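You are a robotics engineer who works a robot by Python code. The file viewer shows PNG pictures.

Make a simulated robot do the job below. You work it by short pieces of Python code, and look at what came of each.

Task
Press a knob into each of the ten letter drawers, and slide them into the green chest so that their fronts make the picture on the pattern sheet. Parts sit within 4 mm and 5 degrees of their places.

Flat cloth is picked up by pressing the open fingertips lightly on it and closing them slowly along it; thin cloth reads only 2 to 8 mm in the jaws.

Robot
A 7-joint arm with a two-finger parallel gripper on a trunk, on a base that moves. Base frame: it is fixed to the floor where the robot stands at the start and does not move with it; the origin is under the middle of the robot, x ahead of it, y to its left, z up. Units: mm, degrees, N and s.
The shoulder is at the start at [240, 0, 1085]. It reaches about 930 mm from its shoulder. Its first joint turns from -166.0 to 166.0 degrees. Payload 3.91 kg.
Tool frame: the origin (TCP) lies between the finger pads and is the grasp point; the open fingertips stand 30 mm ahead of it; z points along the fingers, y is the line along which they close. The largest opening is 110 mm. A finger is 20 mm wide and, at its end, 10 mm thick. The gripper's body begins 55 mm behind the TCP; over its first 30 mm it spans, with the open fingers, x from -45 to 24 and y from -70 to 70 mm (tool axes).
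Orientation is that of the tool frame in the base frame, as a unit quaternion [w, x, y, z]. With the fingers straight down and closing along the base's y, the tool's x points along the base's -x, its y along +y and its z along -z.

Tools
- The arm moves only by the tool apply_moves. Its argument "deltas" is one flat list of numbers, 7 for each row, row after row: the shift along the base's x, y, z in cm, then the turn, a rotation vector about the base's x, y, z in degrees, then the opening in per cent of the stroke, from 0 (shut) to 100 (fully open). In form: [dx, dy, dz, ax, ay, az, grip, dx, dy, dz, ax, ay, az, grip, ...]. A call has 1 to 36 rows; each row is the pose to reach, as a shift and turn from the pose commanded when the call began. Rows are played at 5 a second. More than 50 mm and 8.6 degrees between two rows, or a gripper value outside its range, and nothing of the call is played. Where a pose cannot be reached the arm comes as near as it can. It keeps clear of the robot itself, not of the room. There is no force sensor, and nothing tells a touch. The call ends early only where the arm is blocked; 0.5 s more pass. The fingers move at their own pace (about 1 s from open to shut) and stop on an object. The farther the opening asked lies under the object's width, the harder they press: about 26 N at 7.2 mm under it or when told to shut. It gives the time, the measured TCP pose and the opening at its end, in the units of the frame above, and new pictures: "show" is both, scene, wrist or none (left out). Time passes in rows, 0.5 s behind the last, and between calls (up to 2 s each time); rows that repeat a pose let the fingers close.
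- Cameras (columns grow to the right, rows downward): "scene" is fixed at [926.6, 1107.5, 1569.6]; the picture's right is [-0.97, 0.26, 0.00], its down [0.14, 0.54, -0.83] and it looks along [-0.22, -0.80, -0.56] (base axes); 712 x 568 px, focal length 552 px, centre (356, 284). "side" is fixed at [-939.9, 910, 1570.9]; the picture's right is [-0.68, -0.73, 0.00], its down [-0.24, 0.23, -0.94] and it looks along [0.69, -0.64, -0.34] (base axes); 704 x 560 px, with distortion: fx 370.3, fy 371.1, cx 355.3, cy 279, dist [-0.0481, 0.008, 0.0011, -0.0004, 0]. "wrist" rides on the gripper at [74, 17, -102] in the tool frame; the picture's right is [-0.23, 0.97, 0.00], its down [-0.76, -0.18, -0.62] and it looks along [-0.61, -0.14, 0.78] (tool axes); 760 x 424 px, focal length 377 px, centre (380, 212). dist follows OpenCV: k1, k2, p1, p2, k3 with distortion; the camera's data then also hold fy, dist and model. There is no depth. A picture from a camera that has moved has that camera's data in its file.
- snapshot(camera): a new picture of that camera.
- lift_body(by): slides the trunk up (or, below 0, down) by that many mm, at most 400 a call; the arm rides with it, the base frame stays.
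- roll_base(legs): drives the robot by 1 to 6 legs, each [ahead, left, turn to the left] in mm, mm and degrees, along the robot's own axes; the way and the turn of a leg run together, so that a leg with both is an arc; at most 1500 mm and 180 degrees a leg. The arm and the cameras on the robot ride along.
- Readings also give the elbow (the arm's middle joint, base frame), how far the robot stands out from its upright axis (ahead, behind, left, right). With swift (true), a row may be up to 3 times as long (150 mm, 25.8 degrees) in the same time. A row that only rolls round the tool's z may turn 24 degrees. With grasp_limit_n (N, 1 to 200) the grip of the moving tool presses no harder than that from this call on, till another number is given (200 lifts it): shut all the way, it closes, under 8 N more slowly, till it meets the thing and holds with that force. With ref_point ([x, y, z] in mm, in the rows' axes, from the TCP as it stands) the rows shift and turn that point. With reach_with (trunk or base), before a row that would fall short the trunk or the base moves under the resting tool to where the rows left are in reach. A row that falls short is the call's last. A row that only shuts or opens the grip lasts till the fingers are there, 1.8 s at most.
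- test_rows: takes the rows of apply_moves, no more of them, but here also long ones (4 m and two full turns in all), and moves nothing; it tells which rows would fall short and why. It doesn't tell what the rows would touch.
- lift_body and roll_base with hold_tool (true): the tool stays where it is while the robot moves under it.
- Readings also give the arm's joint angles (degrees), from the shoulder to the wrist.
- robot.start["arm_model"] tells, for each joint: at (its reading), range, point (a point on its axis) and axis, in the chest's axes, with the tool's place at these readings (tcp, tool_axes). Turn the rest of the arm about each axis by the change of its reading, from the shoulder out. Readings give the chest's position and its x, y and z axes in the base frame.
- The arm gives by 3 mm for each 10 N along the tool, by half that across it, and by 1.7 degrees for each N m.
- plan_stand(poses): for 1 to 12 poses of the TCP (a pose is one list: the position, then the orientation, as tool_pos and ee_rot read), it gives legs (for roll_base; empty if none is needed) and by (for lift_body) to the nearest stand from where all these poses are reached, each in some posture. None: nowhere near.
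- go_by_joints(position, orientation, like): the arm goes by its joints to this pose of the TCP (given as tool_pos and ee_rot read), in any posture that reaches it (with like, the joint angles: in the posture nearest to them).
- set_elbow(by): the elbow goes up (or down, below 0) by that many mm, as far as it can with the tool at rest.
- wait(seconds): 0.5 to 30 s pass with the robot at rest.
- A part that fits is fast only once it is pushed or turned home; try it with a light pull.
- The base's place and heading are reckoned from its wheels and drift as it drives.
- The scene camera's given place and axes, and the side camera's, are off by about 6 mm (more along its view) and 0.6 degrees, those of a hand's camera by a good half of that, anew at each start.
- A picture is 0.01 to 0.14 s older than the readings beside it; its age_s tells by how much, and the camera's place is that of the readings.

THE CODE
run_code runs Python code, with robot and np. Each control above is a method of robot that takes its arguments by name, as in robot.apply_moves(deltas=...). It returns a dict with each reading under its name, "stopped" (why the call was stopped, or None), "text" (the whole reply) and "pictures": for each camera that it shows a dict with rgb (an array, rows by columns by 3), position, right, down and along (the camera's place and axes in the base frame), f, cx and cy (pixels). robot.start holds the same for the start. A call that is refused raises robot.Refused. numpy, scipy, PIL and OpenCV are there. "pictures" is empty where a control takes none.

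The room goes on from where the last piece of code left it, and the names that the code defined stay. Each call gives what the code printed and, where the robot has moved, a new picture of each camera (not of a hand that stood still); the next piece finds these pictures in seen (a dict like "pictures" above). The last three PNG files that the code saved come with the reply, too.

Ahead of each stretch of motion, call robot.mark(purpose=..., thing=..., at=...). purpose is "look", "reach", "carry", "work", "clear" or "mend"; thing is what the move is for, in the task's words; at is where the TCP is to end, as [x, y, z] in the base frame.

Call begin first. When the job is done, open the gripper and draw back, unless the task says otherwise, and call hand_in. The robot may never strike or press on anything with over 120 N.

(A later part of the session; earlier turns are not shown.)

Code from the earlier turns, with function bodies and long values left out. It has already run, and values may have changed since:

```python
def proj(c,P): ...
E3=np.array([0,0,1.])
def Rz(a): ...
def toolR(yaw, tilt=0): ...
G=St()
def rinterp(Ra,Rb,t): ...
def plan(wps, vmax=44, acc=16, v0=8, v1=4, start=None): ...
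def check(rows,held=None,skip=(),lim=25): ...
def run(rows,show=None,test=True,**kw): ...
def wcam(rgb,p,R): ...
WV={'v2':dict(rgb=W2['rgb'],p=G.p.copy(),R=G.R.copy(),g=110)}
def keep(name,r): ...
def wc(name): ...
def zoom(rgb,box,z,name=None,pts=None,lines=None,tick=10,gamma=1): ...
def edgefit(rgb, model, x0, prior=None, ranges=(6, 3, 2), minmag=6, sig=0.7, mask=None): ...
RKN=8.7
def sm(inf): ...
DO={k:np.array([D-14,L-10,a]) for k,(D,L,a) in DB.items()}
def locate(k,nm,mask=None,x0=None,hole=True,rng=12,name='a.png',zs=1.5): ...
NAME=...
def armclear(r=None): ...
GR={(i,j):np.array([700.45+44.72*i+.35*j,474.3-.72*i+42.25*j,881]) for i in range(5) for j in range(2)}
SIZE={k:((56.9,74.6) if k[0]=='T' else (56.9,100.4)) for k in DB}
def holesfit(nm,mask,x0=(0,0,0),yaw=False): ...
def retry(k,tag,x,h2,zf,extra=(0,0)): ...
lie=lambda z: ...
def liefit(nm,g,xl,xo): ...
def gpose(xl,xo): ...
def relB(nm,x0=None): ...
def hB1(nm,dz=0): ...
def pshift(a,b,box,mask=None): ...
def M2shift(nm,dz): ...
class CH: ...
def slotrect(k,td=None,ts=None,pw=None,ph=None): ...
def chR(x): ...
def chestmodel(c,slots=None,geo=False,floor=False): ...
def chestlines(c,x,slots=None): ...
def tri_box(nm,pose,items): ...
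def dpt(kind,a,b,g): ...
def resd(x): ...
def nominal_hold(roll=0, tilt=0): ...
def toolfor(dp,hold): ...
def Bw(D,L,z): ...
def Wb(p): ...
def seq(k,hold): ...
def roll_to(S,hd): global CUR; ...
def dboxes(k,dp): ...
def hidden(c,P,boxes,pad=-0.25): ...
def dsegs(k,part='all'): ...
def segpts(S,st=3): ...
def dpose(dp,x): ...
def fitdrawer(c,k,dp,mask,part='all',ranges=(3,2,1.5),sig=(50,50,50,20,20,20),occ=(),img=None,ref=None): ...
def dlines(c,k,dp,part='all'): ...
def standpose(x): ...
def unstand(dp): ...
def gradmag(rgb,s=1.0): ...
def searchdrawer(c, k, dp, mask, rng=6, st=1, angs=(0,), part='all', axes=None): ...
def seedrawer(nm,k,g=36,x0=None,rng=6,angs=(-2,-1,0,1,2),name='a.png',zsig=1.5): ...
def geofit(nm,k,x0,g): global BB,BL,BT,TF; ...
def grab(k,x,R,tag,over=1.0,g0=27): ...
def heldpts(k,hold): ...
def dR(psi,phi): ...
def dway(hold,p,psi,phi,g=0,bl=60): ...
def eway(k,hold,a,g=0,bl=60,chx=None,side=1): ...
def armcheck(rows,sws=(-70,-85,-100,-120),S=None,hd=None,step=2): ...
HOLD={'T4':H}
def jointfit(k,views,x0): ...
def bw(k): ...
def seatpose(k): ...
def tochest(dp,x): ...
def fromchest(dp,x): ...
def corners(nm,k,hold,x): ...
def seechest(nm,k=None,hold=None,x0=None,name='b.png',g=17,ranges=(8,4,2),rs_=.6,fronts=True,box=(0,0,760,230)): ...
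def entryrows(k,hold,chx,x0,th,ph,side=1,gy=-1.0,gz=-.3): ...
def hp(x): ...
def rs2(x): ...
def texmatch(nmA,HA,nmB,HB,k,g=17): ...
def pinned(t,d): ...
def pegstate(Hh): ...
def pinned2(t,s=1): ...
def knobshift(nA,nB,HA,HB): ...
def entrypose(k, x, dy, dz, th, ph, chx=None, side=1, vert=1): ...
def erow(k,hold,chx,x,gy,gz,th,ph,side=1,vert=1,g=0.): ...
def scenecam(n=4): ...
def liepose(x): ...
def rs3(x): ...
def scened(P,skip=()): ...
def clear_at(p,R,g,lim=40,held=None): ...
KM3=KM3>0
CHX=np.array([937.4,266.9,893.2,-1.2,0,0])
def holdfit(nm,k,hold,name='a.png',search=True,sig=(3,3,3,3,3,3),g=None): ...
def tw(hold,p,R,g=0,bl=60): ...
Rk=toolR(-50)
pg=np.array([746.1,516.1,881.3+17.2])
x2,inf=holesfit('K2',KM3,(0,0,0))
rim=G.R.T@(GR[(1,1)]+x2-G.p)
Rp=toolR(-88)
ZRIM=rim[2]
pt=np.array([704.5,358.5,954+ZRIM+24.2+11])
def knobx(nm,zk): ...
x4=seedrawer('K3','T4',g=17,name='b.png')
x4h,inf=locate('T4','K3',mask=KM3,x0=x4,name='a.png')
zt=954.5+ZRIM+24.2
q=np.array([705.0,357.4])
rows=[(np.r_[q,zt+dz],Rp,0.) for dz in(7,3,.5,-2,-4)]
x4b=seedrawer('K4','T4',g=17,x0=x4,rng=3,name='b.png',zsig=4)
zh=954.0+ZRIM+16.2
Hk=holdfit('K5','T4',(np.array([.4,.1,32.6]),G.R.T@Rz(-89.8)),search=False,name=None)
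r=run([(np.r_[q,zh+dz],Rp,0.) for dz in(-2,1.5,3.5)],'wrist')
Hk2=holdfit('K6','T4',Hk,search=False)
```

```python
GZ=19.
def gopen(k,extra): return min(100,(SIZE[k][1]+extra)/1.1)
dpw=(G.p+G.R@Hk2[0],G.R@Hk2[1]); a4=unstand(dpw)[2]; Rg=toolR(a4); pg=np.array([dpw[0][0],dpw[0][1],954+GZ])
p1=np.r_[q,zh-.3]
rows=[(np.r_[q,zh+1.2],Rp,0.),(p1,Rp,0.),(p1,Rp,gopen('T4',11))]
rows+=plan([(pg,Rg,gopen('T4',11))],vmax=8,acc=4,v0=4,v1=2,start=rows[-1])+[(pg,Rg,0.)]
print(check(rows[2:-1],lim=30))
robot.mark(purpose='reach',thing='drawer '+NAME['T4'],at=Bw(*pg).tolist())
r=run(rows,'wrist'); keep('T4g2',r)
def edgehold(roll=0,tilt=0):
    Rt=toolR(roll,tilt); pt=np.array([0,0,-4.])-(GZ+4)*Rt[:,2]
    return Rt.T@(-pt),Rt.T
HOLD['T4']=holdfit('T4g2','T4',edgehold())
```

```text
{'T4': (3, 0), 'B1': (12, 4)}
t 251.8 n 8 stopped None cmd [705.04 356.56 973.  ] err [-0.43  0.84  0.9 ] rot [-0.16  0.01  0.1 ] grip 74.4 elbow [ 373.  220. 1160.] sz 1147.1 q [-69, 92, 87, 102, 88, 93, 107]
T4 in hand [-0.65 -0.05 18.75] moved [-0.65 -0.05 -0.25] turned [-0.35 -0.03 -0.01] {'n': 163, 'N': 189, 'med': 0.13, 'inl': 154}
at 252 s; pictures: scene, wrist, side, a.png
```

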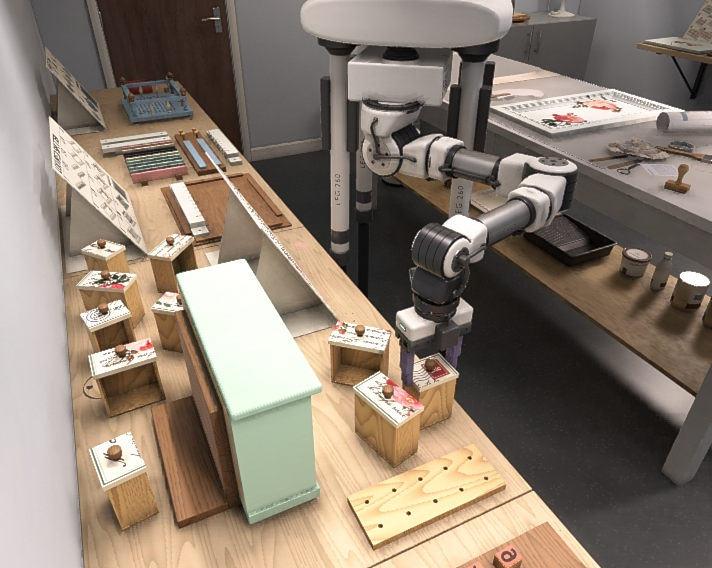

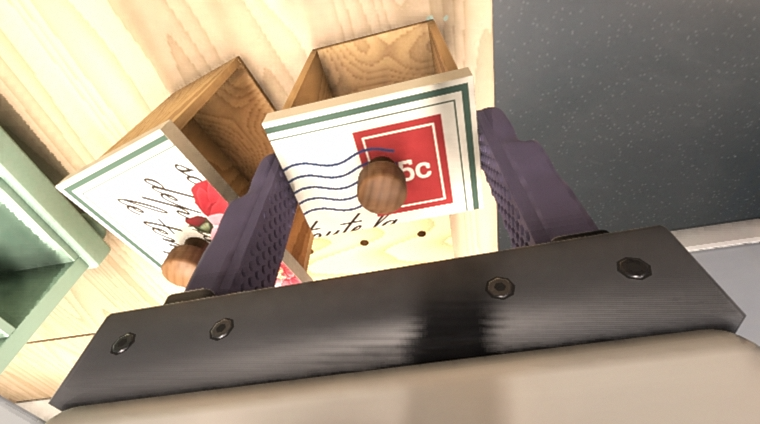

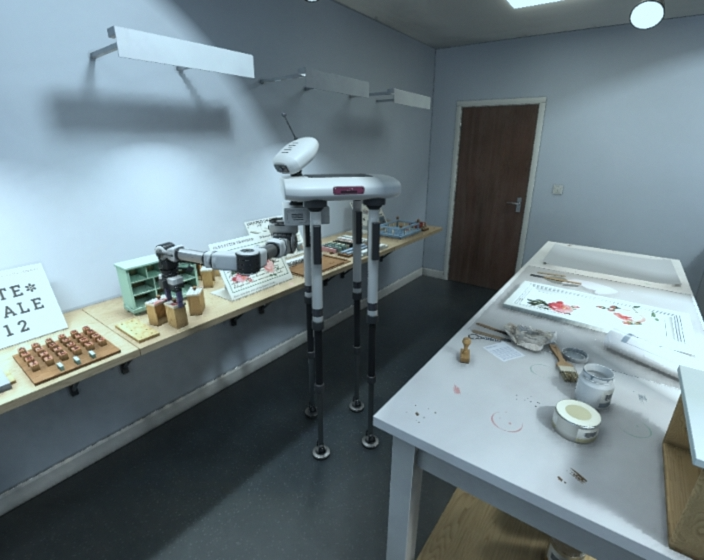

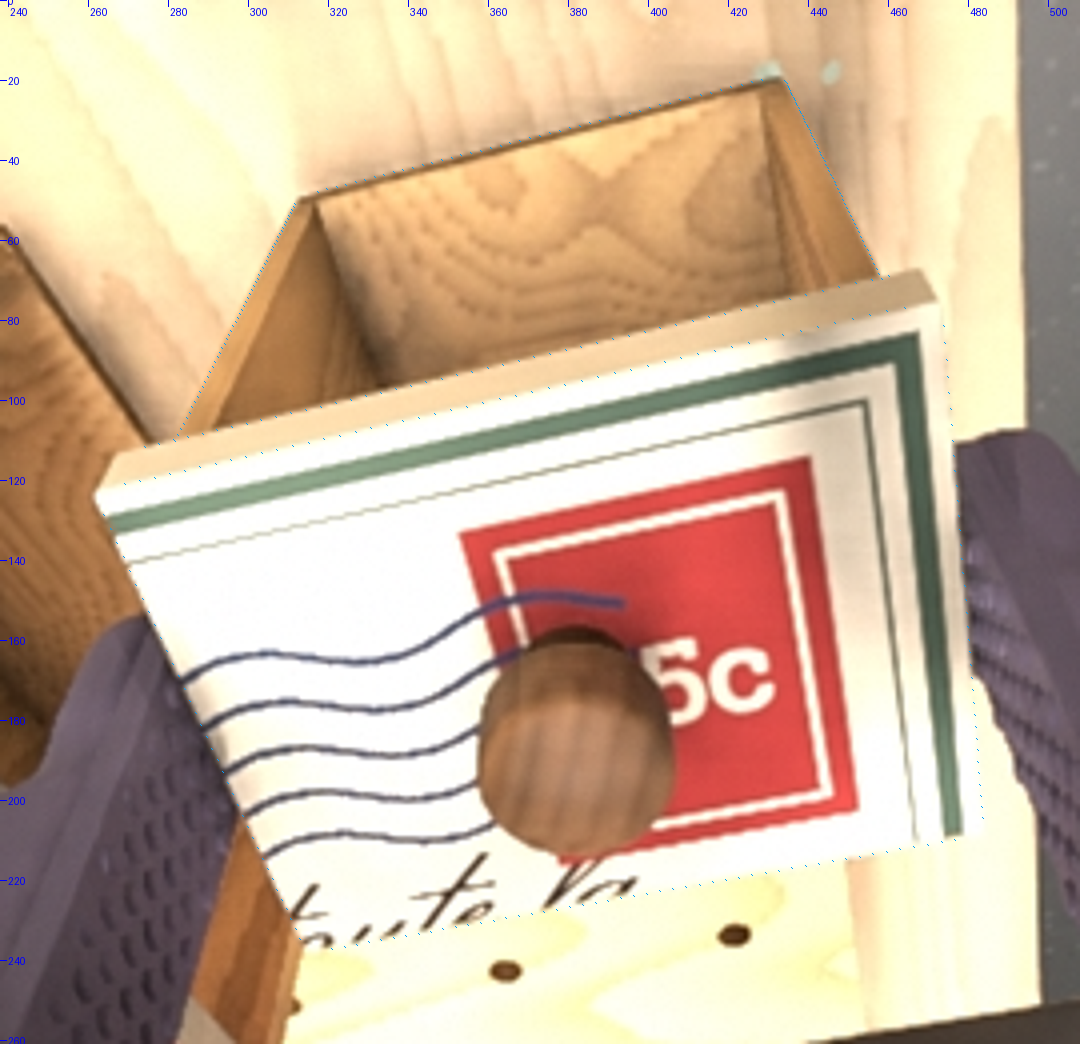

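```python
k='T4'; Hh=HOLD[k]; DO.pop(k); d0=G.p+G.R@Hh[0]
def ew(k,hold,x,gy,gz,th,ph,bl=60,chx=None,side=1,vert=1): t=erow(k,hold,CHX if chx is None else chx,x,gy,gz,th,ph,side,vert); return (t[0],t[1],0,bl)
wps=[dway(Hh,d0+[-1,0,25],-90,90,bl=15),dway(Hh,(706,350,1078),-80,84),dway(Hh,(750,255,1105),-45,52),ew(k,Hh,-50,5,-12,14,24),ew(k,Hh,-17,3,3.4,8,11)]
rows=plan(wps,vmax=45,acc=10,v0=4,v1=3)
cl=check(rows[1:],heldpts(k,Hh),lim=45); print(len(rows),cl); armcheck(rows,(-80,-100,-120))
assert min(v[0] for a,v in cl.items() if a not in('table','chest'))>15 and cl['chest'][0]>6
robot.mark(purpose='carry',thing='drawer '+NAME[k],at=Bw(*rows[-1][0]).tolist())
r=run(rows,'wrist'); keep('T4i',r); print(armclear())
Hh=holdfit('T4i',k,Hh,search=False); xa=seechest('T4i',k,Hh,g=75,box=(0,0,640,260)); _=corners('T4i',k,Hh,xa)
```

```text
21 {'table': (11, 0), 'B1': (23, 0), 'M2': (26, 8), 'chest': (8, 19)}
-80 {'up': ('sheet', 276, 0), 'el': ('M2', 352, 0), 'fo': ('M2', 145, 20)} q6 15 93 q7 63 107
-100 {'up': ('sheet', 276, 0), 'el': ('M2', 302, 0), 'fo': ('M2', 145, 20)} q6 24 107 q7 41 107
-120 {'up': ('table', 256, 0), 'el': ('table', 230, 0), 'fo': ('M2', 145, 20)} q6 42 122 q7 29 110
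dist 325 539
t 256.4 n 21 stopped None cmd [ 790.88  169.   1063.69] err [0.53 0.41 0.41] rot [-0.42 -0.19  0.14] grip 0.0 elbow [ 252.  105. 1028.] sz 1143.3 q [-96, 71, 90, 138, 65, 31, 38]
({'upper': ('sheet', 275), 'elbow': ('table', 357), 'fore': ('M2', 144)}, 'swivel', -107, 'dist', 328, array([ 514., -115., 1143.]))
T4 in hand [-1.2   0.99 17.86] moved [-0.55  1.05 -0.89] turned [-0.23 -0.07 -3.1 ] {'n': 51, 'N': 189, 'med': 0.17, 'inl': 45}
first [935.55 267.88 893.1   -1.1   -0.03   0.45] {'n': 171, 'N': 223, 'med': 0.1, 'inl': 169}
chest [935.57 267.89 892.97  -1.09  -0.02   0.44] {'n': 233, 'N': 343, 'med': 0.14, 'inl': 230}
  TL depth -16.5 side gap 2.6 vert gap 4.9
  TR depth -25.8 side gap 0.1 vert gap 0.6
  BL depth -26.7 side gap 4.4 vert gap -0.5
  BR depth -36.0 side gap -1.6 vert gap 3.8
  front [-117.72   12.67   20.68] turn [-2.77 11.24 -8.06]
at 256 s; pictures: scene, wrist, side, a.png, b.png
```

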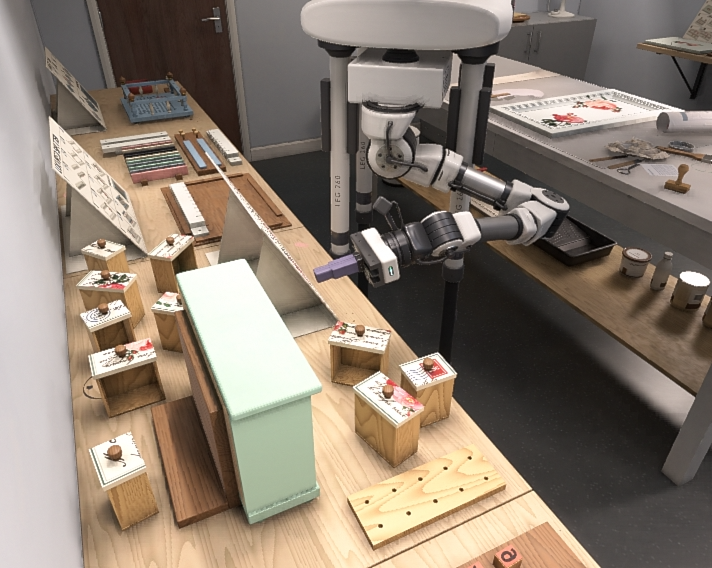

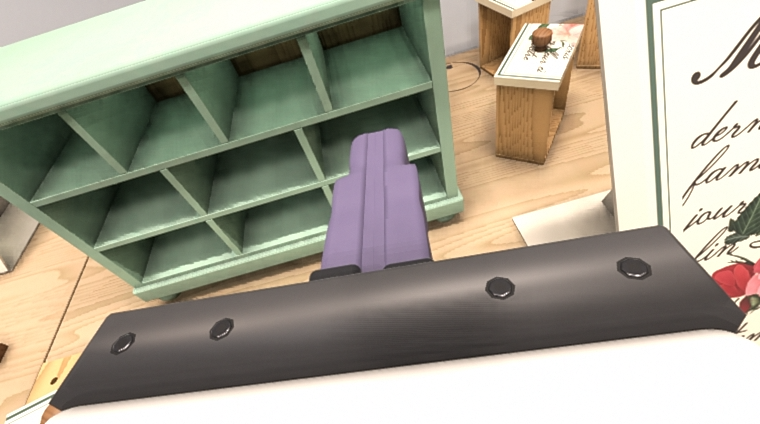

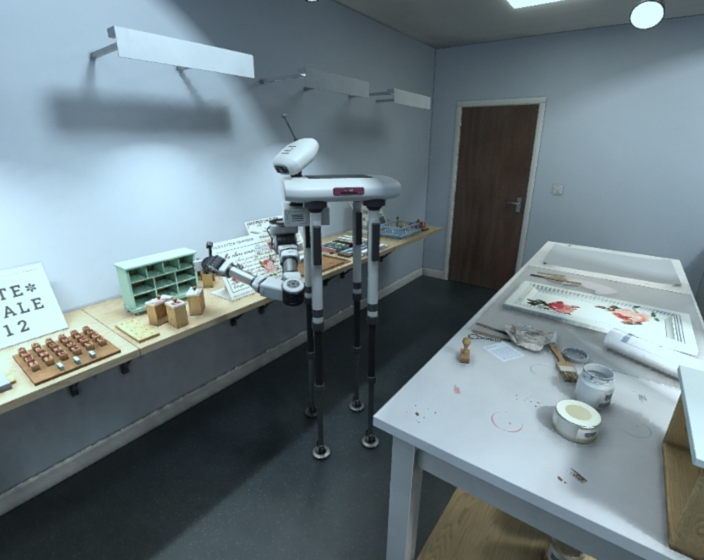

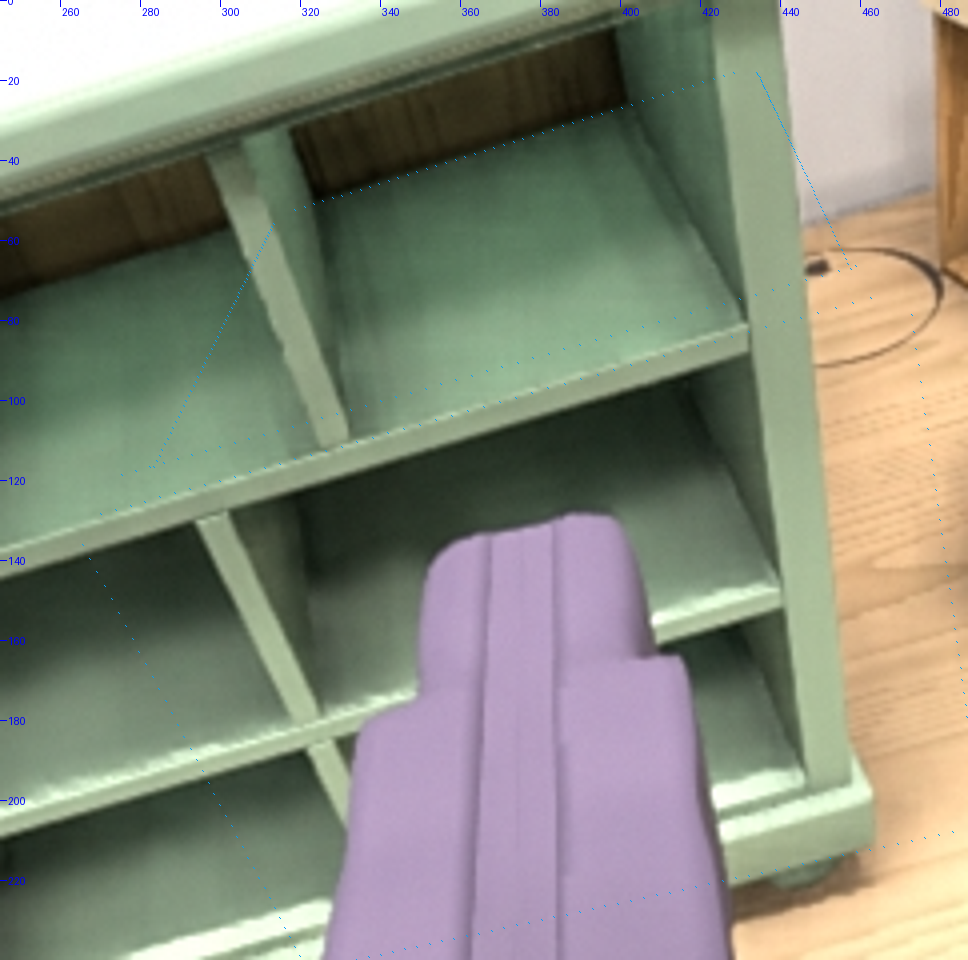

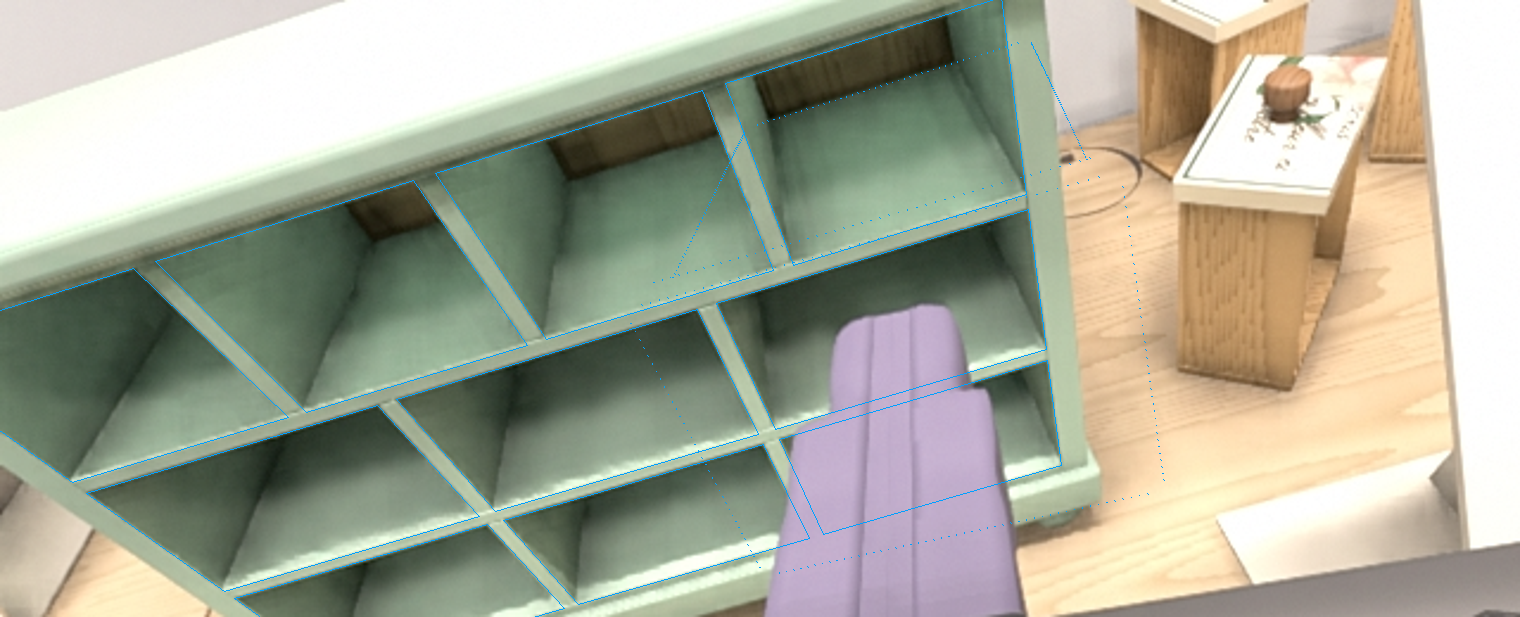

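```python
DO['T4']=np.array([705.,357,-89.8]); sc_=scenecam()
dps=searchdrawer(sc_,'T4',standpose([705,357,-89.8,954]),np.ones((568,760),bool),8,1,(-6,-3,0,3,6)) if False else standpose([705,357,-89.8,954])
occ=dboxes('B1',standpose([*DO['B1'],954]))
dps,inf=fitdrawer(sc_,'T4',dps,np.ones((568,712),bool),ranges=(4,3,2,1.5),sig=(20,20,.5,.2,.2,10),occ=occ); xg=unstand(dps); print(xg,sm(inf))
zoom(sc_['rgb'],(385,340,475,440),8,'c.png',lines=dlines(sc_,'T4',dps))
assert np.linalg.norm(xg[:2]-[705,357])<12 and abs(xg[2]+90)<10
DO['T4']=xg[:3]; Rg=toolR(xg[2]); go=gopen('T4',14)
rows=plan([((770,200,1085),rinterp(G.R,Rg,.15),20,40),((712,340,1065),rinterp(G.R,Rg,.9),go,60),((xg[0],xg[1],1000),Rg,go)],vmax=46,acc=14,v0=6,v1=3)
print(len(rows),check(rows,lim=40))
robot.mark(purpose='mend',thing='drawer '+NAME['T4'],at=Bw(xg[0],xg[1],964).tolist())
r=run(rows,'wrist'); keep('T4j',r); x4=seedrawer('T4j','T4',g=88,angs=(-4,-2,0,2,4))
```

```text
[706.81 353.5  -91.69 954.55] {'n': 180, 'N': 199, 'med': 0.27, 'inl': 168}
18 {'B1': (18, 17), 'T4': (17, 17)}
t 260.4 n 18 stopped None cmd [ 706.81  353.5  1000.  ] err [-1.  -0.5  1.7] rot [ 0.07 -0.09  0.39] grip 88.5 elbow [ 372.  214. 1191.] sz 1140.3 q [-70, 98, 87, 101, 82, 92, 108]
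T4 seen [706.79 352.65 -91.78 954.  ] tilt [0.2  0.04] {'n': 176, 'N': 187, 'med': 0.17, 'inl': 163}
at 260 s; pictures: scene, wrist, side, c.png, a.png
```

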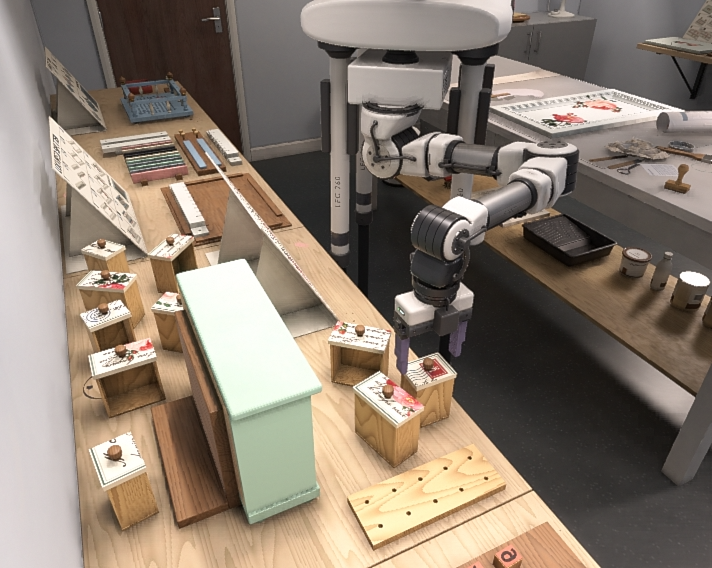

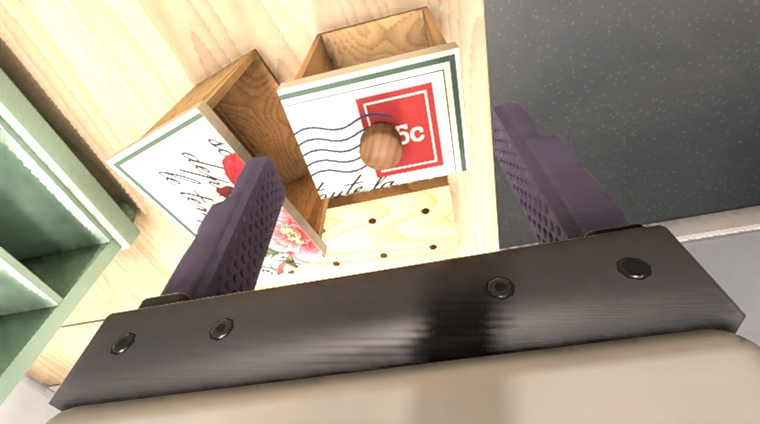

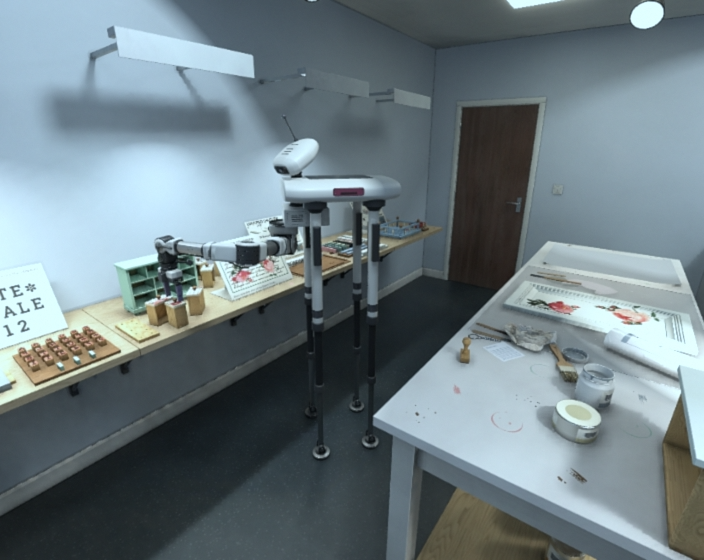

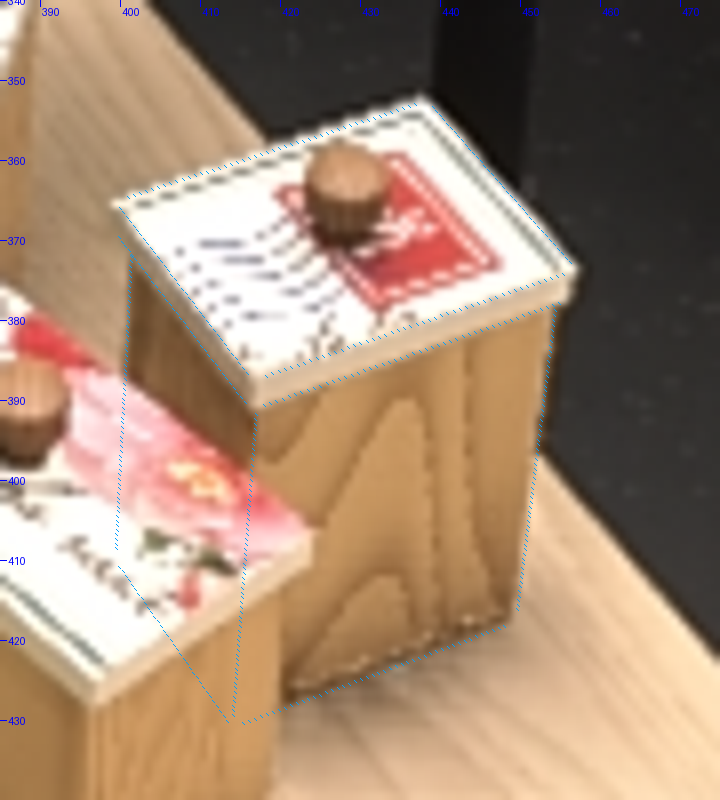

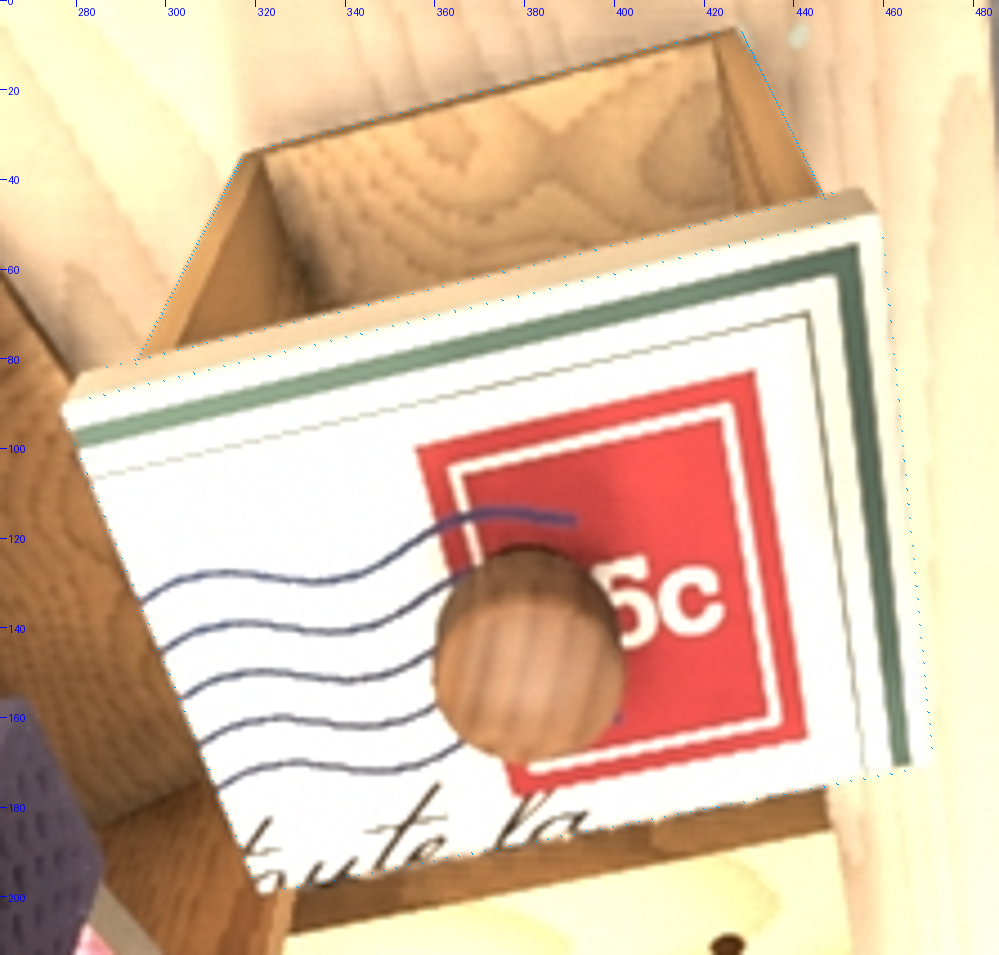

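```python
GZ=9.
def edgegrab(k,x,tag,tilt=0,lift=16,off=(0,0)):
    Rg=toolR(x[2],tilt); pg=np.array([x[0]+off[0],x[1]+off[1],x[3]-4])-(GZ+4)*Rg[:,2]; go=max(G.g-3,gopen(k,9)) if SIZE[k][1]<90 else 100
    rows=plan([(pg,Rg,go)],vmax=16,acc=6,v0=6,v1=2.5)+[(pg,Rg,0.)]+[(pg+[0,0,dz],Rg,0.) for dz in(.5,3,9,lift)]
    r=run(rows,'wrist'); keep(tag,r)
    assert abs(r['grip_width']-SIZE[k][1])<2
    HOLD[k]=holdfit(tag,k,edgehold(0,tilt)); return HOLD[k]
Hh=edgegrab('T4',x4,'T4k')
```

```text
t 263.2 n 10 stopped None cmd [706.79 352.65 979.  ] err [ 1.51  1.7  -0.8 ] rot [-0.12 -0.39  0.48] grip 74.1 elbow [ 372.  219. 1181.] sz 1140.2 q [-69, 96, 88, 102, 84, 90, 108]
T4 in hand [-1.34 -0.06  8.11] moved [-1.34 -0.06 -0.89] turned [-0.54 -0.09  0.22] {'n': 140, 'N': 189, 'med': 0.15, 'inl': 138}
at 263 s; pictures: scene, wrist, side, a.png
```

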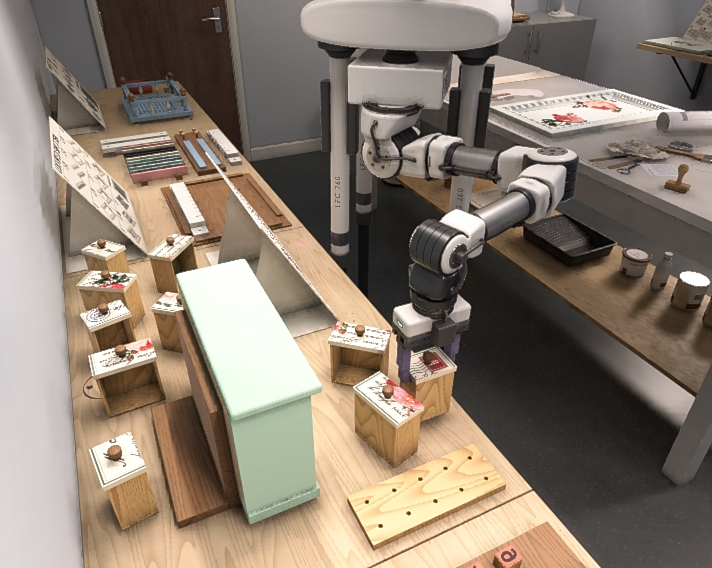

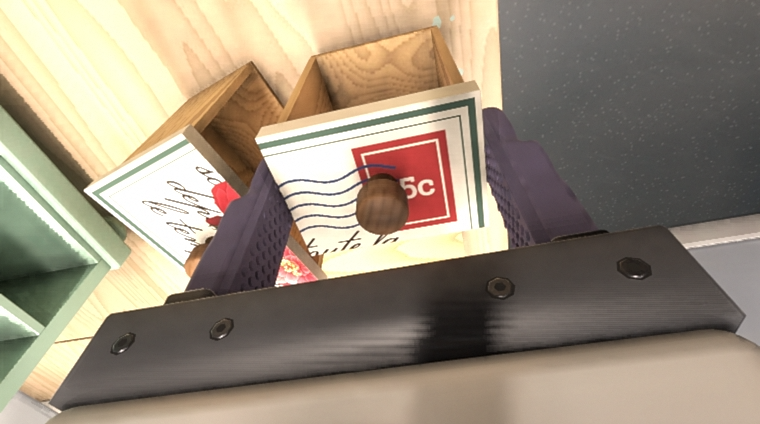

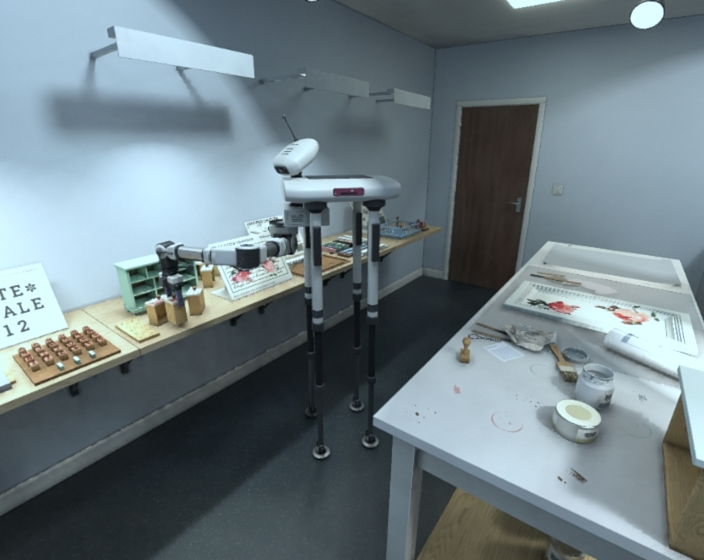

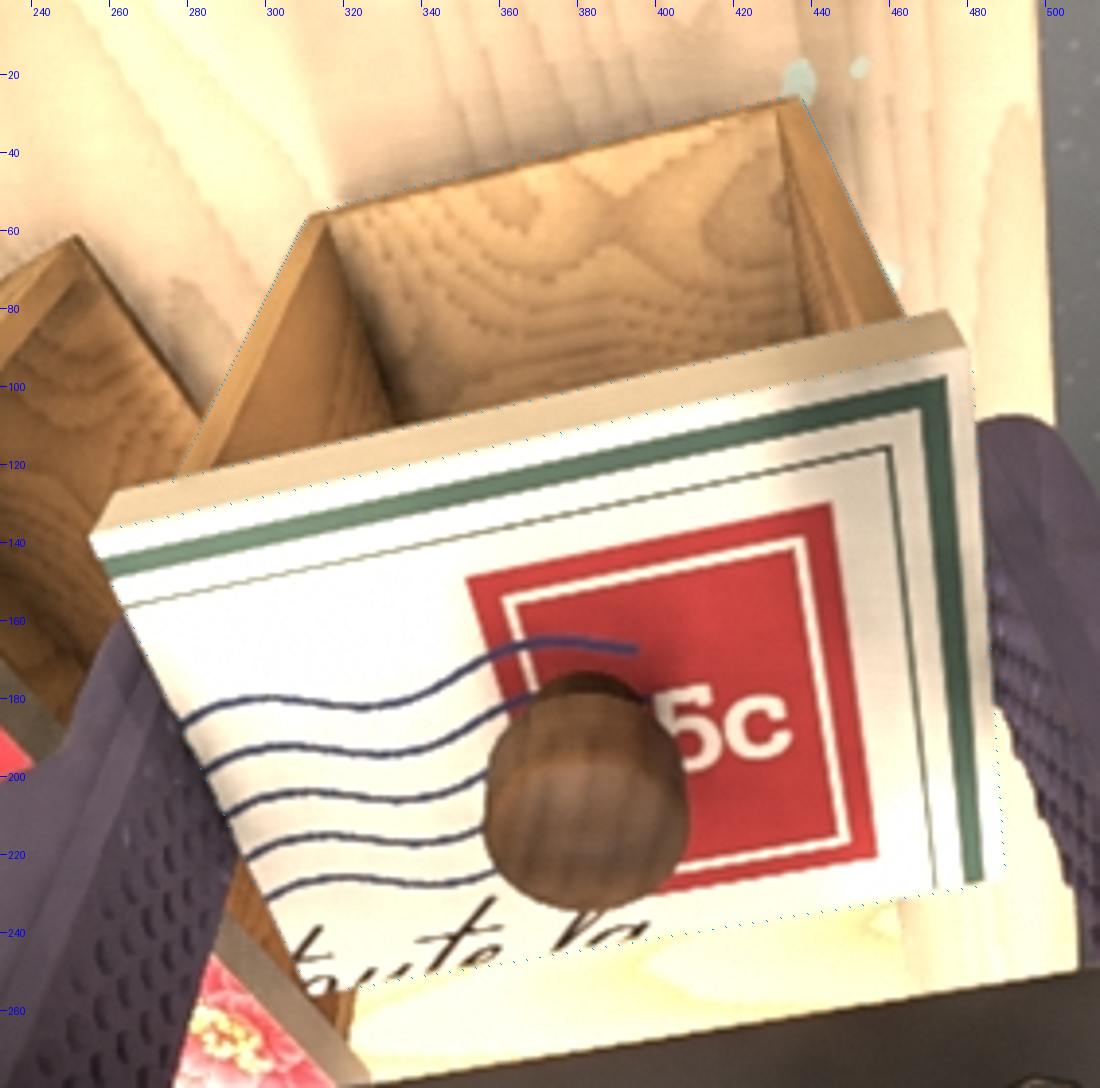

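```python
CHX=np.array([936.3,267.5,893.1,-1.1,0,.3])
k='T4'; DO.pop(k); d0=G.p+G.R@Hh[0]
wps=[dway(Hh,(705,348,1078),-82,84),dway(Hh,(750,255,1105),-45,52),ew(k,Hh,-50,5,-12,14,24),ew(k,Hh,-17,3,3.4,8,11)]
rows=plan(wps,vmax=42,acc=9,v0=5,v1=3)
cl=check(rows[1:],heldpts(k,Hh),lim=45); print(len(rows),cl)
assert min(v[0] for a,v in cl.items() if a not in('table','chest'))>12 and cl['chest'][0]>6
robot.mark(purpose='carry',thing='drawer '+NAME[k],at=Bw(*rows[-1][0]).tolist())
r=run(rows,'wrist'); keep('T4m',r); print(armclear())
Hh=holdfit('T4m',k,Hh,search=False); xa=seechest('T4m',k,Hh,g=75,box=(0,0,640,260)); _=corners('T4m',k,Hh,xa)
```

```text
22 {'table': (28, 0), 'B1': (25, 0), 'M2': (26, 8), 'chest': (9, 20)}
t 268.1 n 22 stopped None cmd [ 800.39  166.82 1061.7 ] err [-1.31 -0.48  0.9 ] rot [-0.42 -0.01  0.46] grip 74.1 elbow [ 252.  115. 1037.] sz 1135.8 q [-95, 74, 91, 138, 65, 27, 36]
({'upper': ('table', 269), 'elbow': ('table', 361), 'fore': ('M2', 140)}, 'swivel', -105, 'dist', 323, array([ 515., -115., 1136.]))
T4 in hand [-1.08  0.11  7.98] moved [ 0.26  0.17 -0.13] turned [ 0.11 -0.18 -0.06] {'n': 135, 'N': 189, 'med': 0.16, 'inl': 129}
first [937.45 267.47 893.13  -1.44  -0.1    0.38] {'n': 170, 'N': 221, 'med': 0.1, 'inl': 168}
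chest [937.7  267.55 892.91  -1.38  -0.12   0.37] {'n': 231, 'N': 333, 'med': 0.14, 'inl': 228}
  TL depth -17.8 side gap 2.9 vert gap 3.1
  TR depth -27.0 side gap -0.3 vert gap 3.0
  BL depth -27.8 side gap 1.6 vert gap 1.2
  BR depth -37.0 side gap 0.9 vert gap 1.4
  front [-118.94   12.35   20.85] turn [ 0.63 11.28 -7.59]
at 268 s; pictures: scene, wrist, side, a.png, b.png
```

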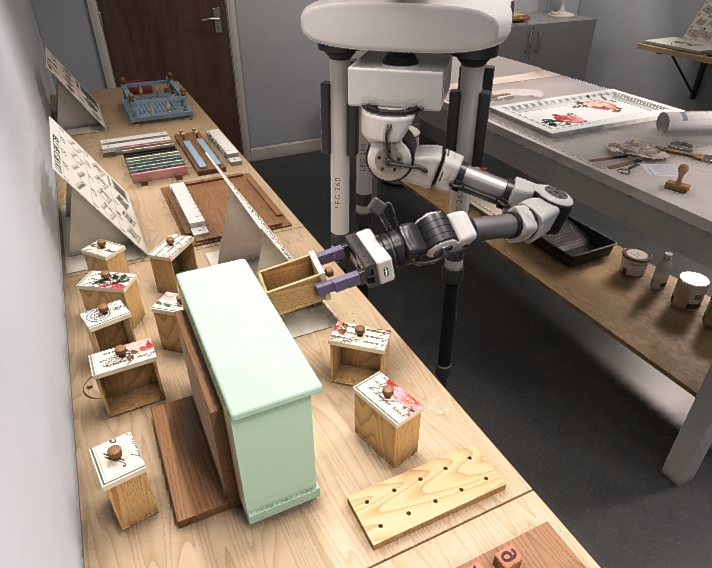

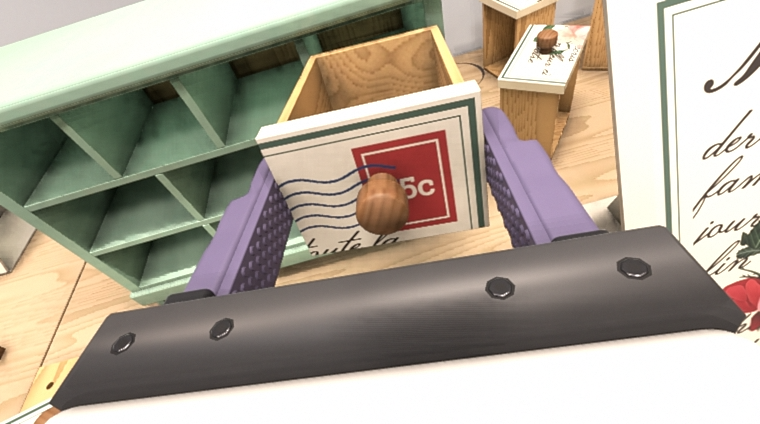

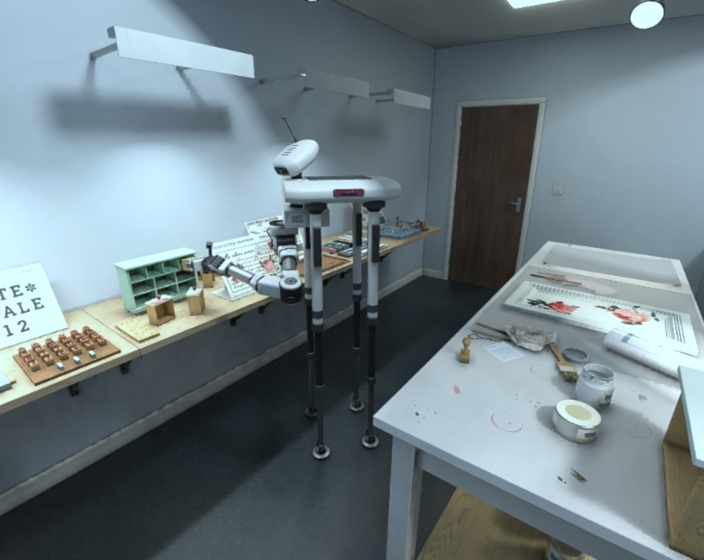

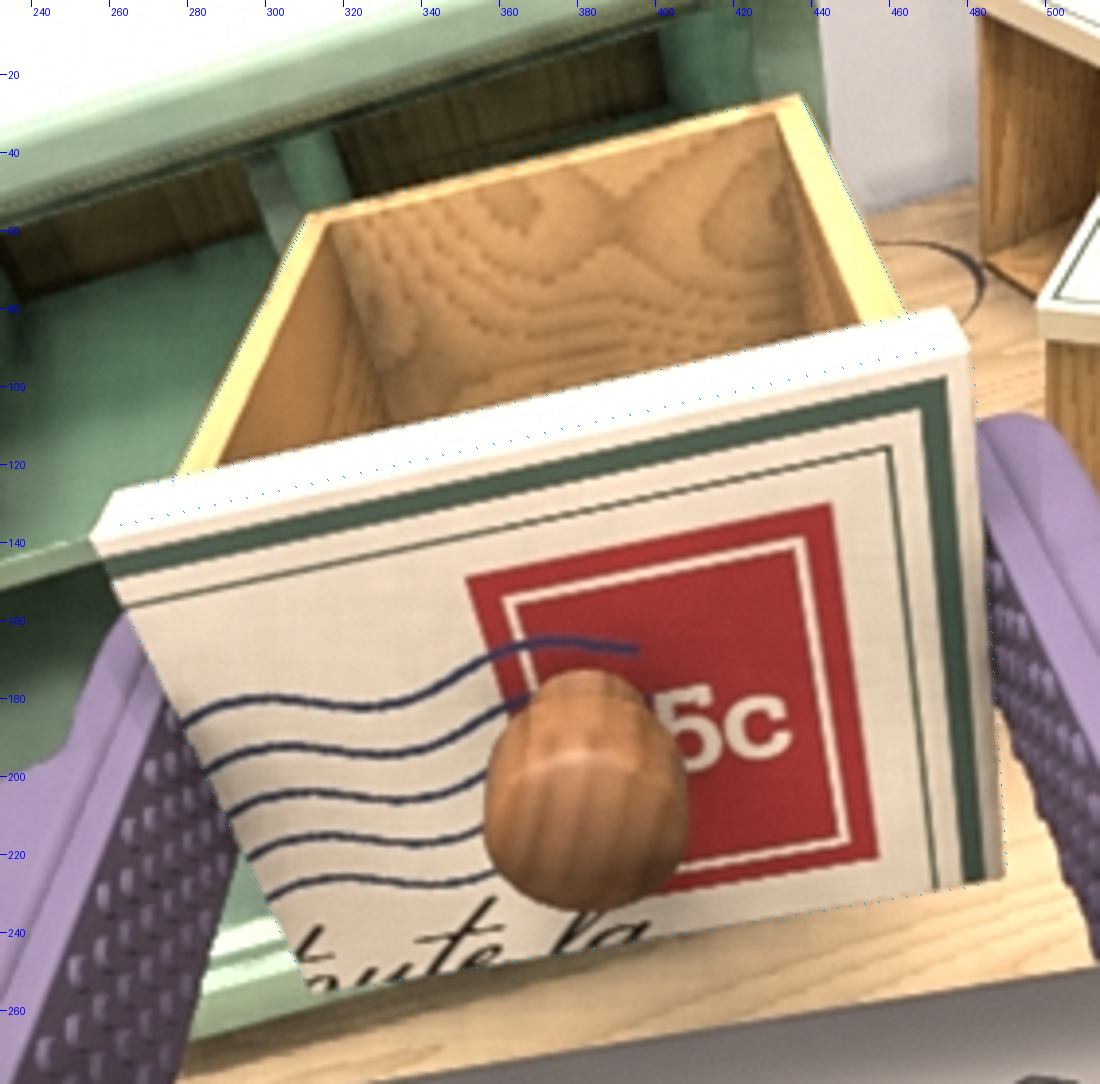

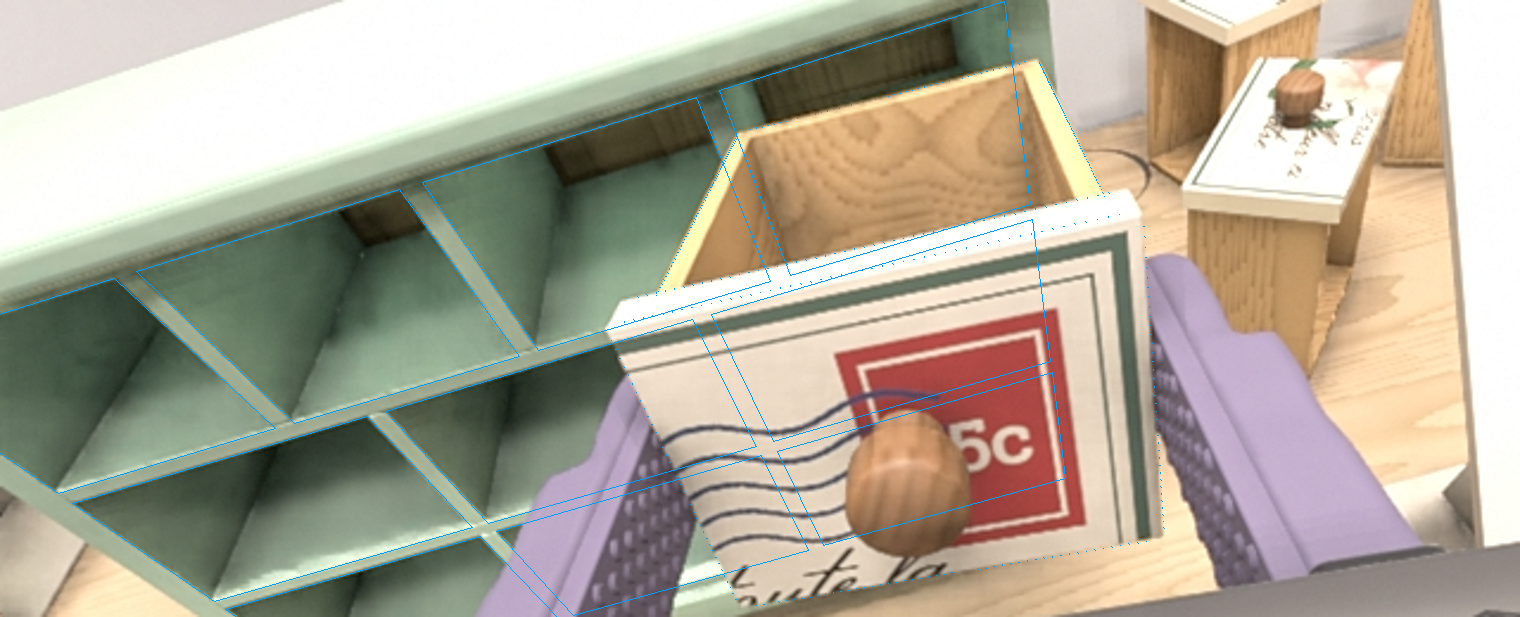

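```python
cx=np.array([937.1,267.6,893.0,-1.3,-.1,.38])
allr=entryrows(k,Hh,cx,-17.8,8,11,gy=-.8,gz=-.1); rows=allr[:5]
r=run(rows,'wrist'); keep('T4n',r)
H2=holdfit('T4n',k,Hh,search=False,name=None); xb=seechest('T4n',k,H2,x0=cx,g=75,box=(200,0,520,140)); _=corners('T4n',k,H2,xb)
zoom(WV['T4n']['rgb'],(270,0,470,90),7.5,'a.png',gamma=.7)
```

```text
t 269.4 n 5 stopped None cmd [ 823.41  169.2  1062.56] err [ 0.14 -0.47  0.04] rot [-0.35  0.11 -0.13] grip 74.1 elbow [ 269.  139. 1048.] sz 1135.9 q [-90, 76, 91, 136, 68, 24, 33]
T4 in hand [-1.11  0.14  8.01] moved [-0.03  0.04  0.03] turned [0.03 0.06 0.04] {'n': 136, 'N': 189, 'med': 0.14, 'inl': 132}
first [937.79 267.8  894.26  -0.94  -0.47   0.1 ] {'n': 155, 'N': 219, 'med': 0.1, 'inl': 152}
chest [938.03 267.93 894.01  -0.9   -0.49   0.12] {'n': 211, 'N': 336, 'med': 0.15, 'inl': 207}
  TL depth 5.3 side gap 1.1 vert gap 2.3
  TR depth -4.5 side gap 1.5 vert gap 2.6
  BL depth -4.4 side gap -0.4 vert gap 2.0
  BR depth -14.1 side gap 3.1 vert gap 1.7
  front [-96.03  15.    20.83] turn [ 1.02 10.89 -8.02]
at 269 s; pictures: scene, wrist, side, b.png, a.png
```

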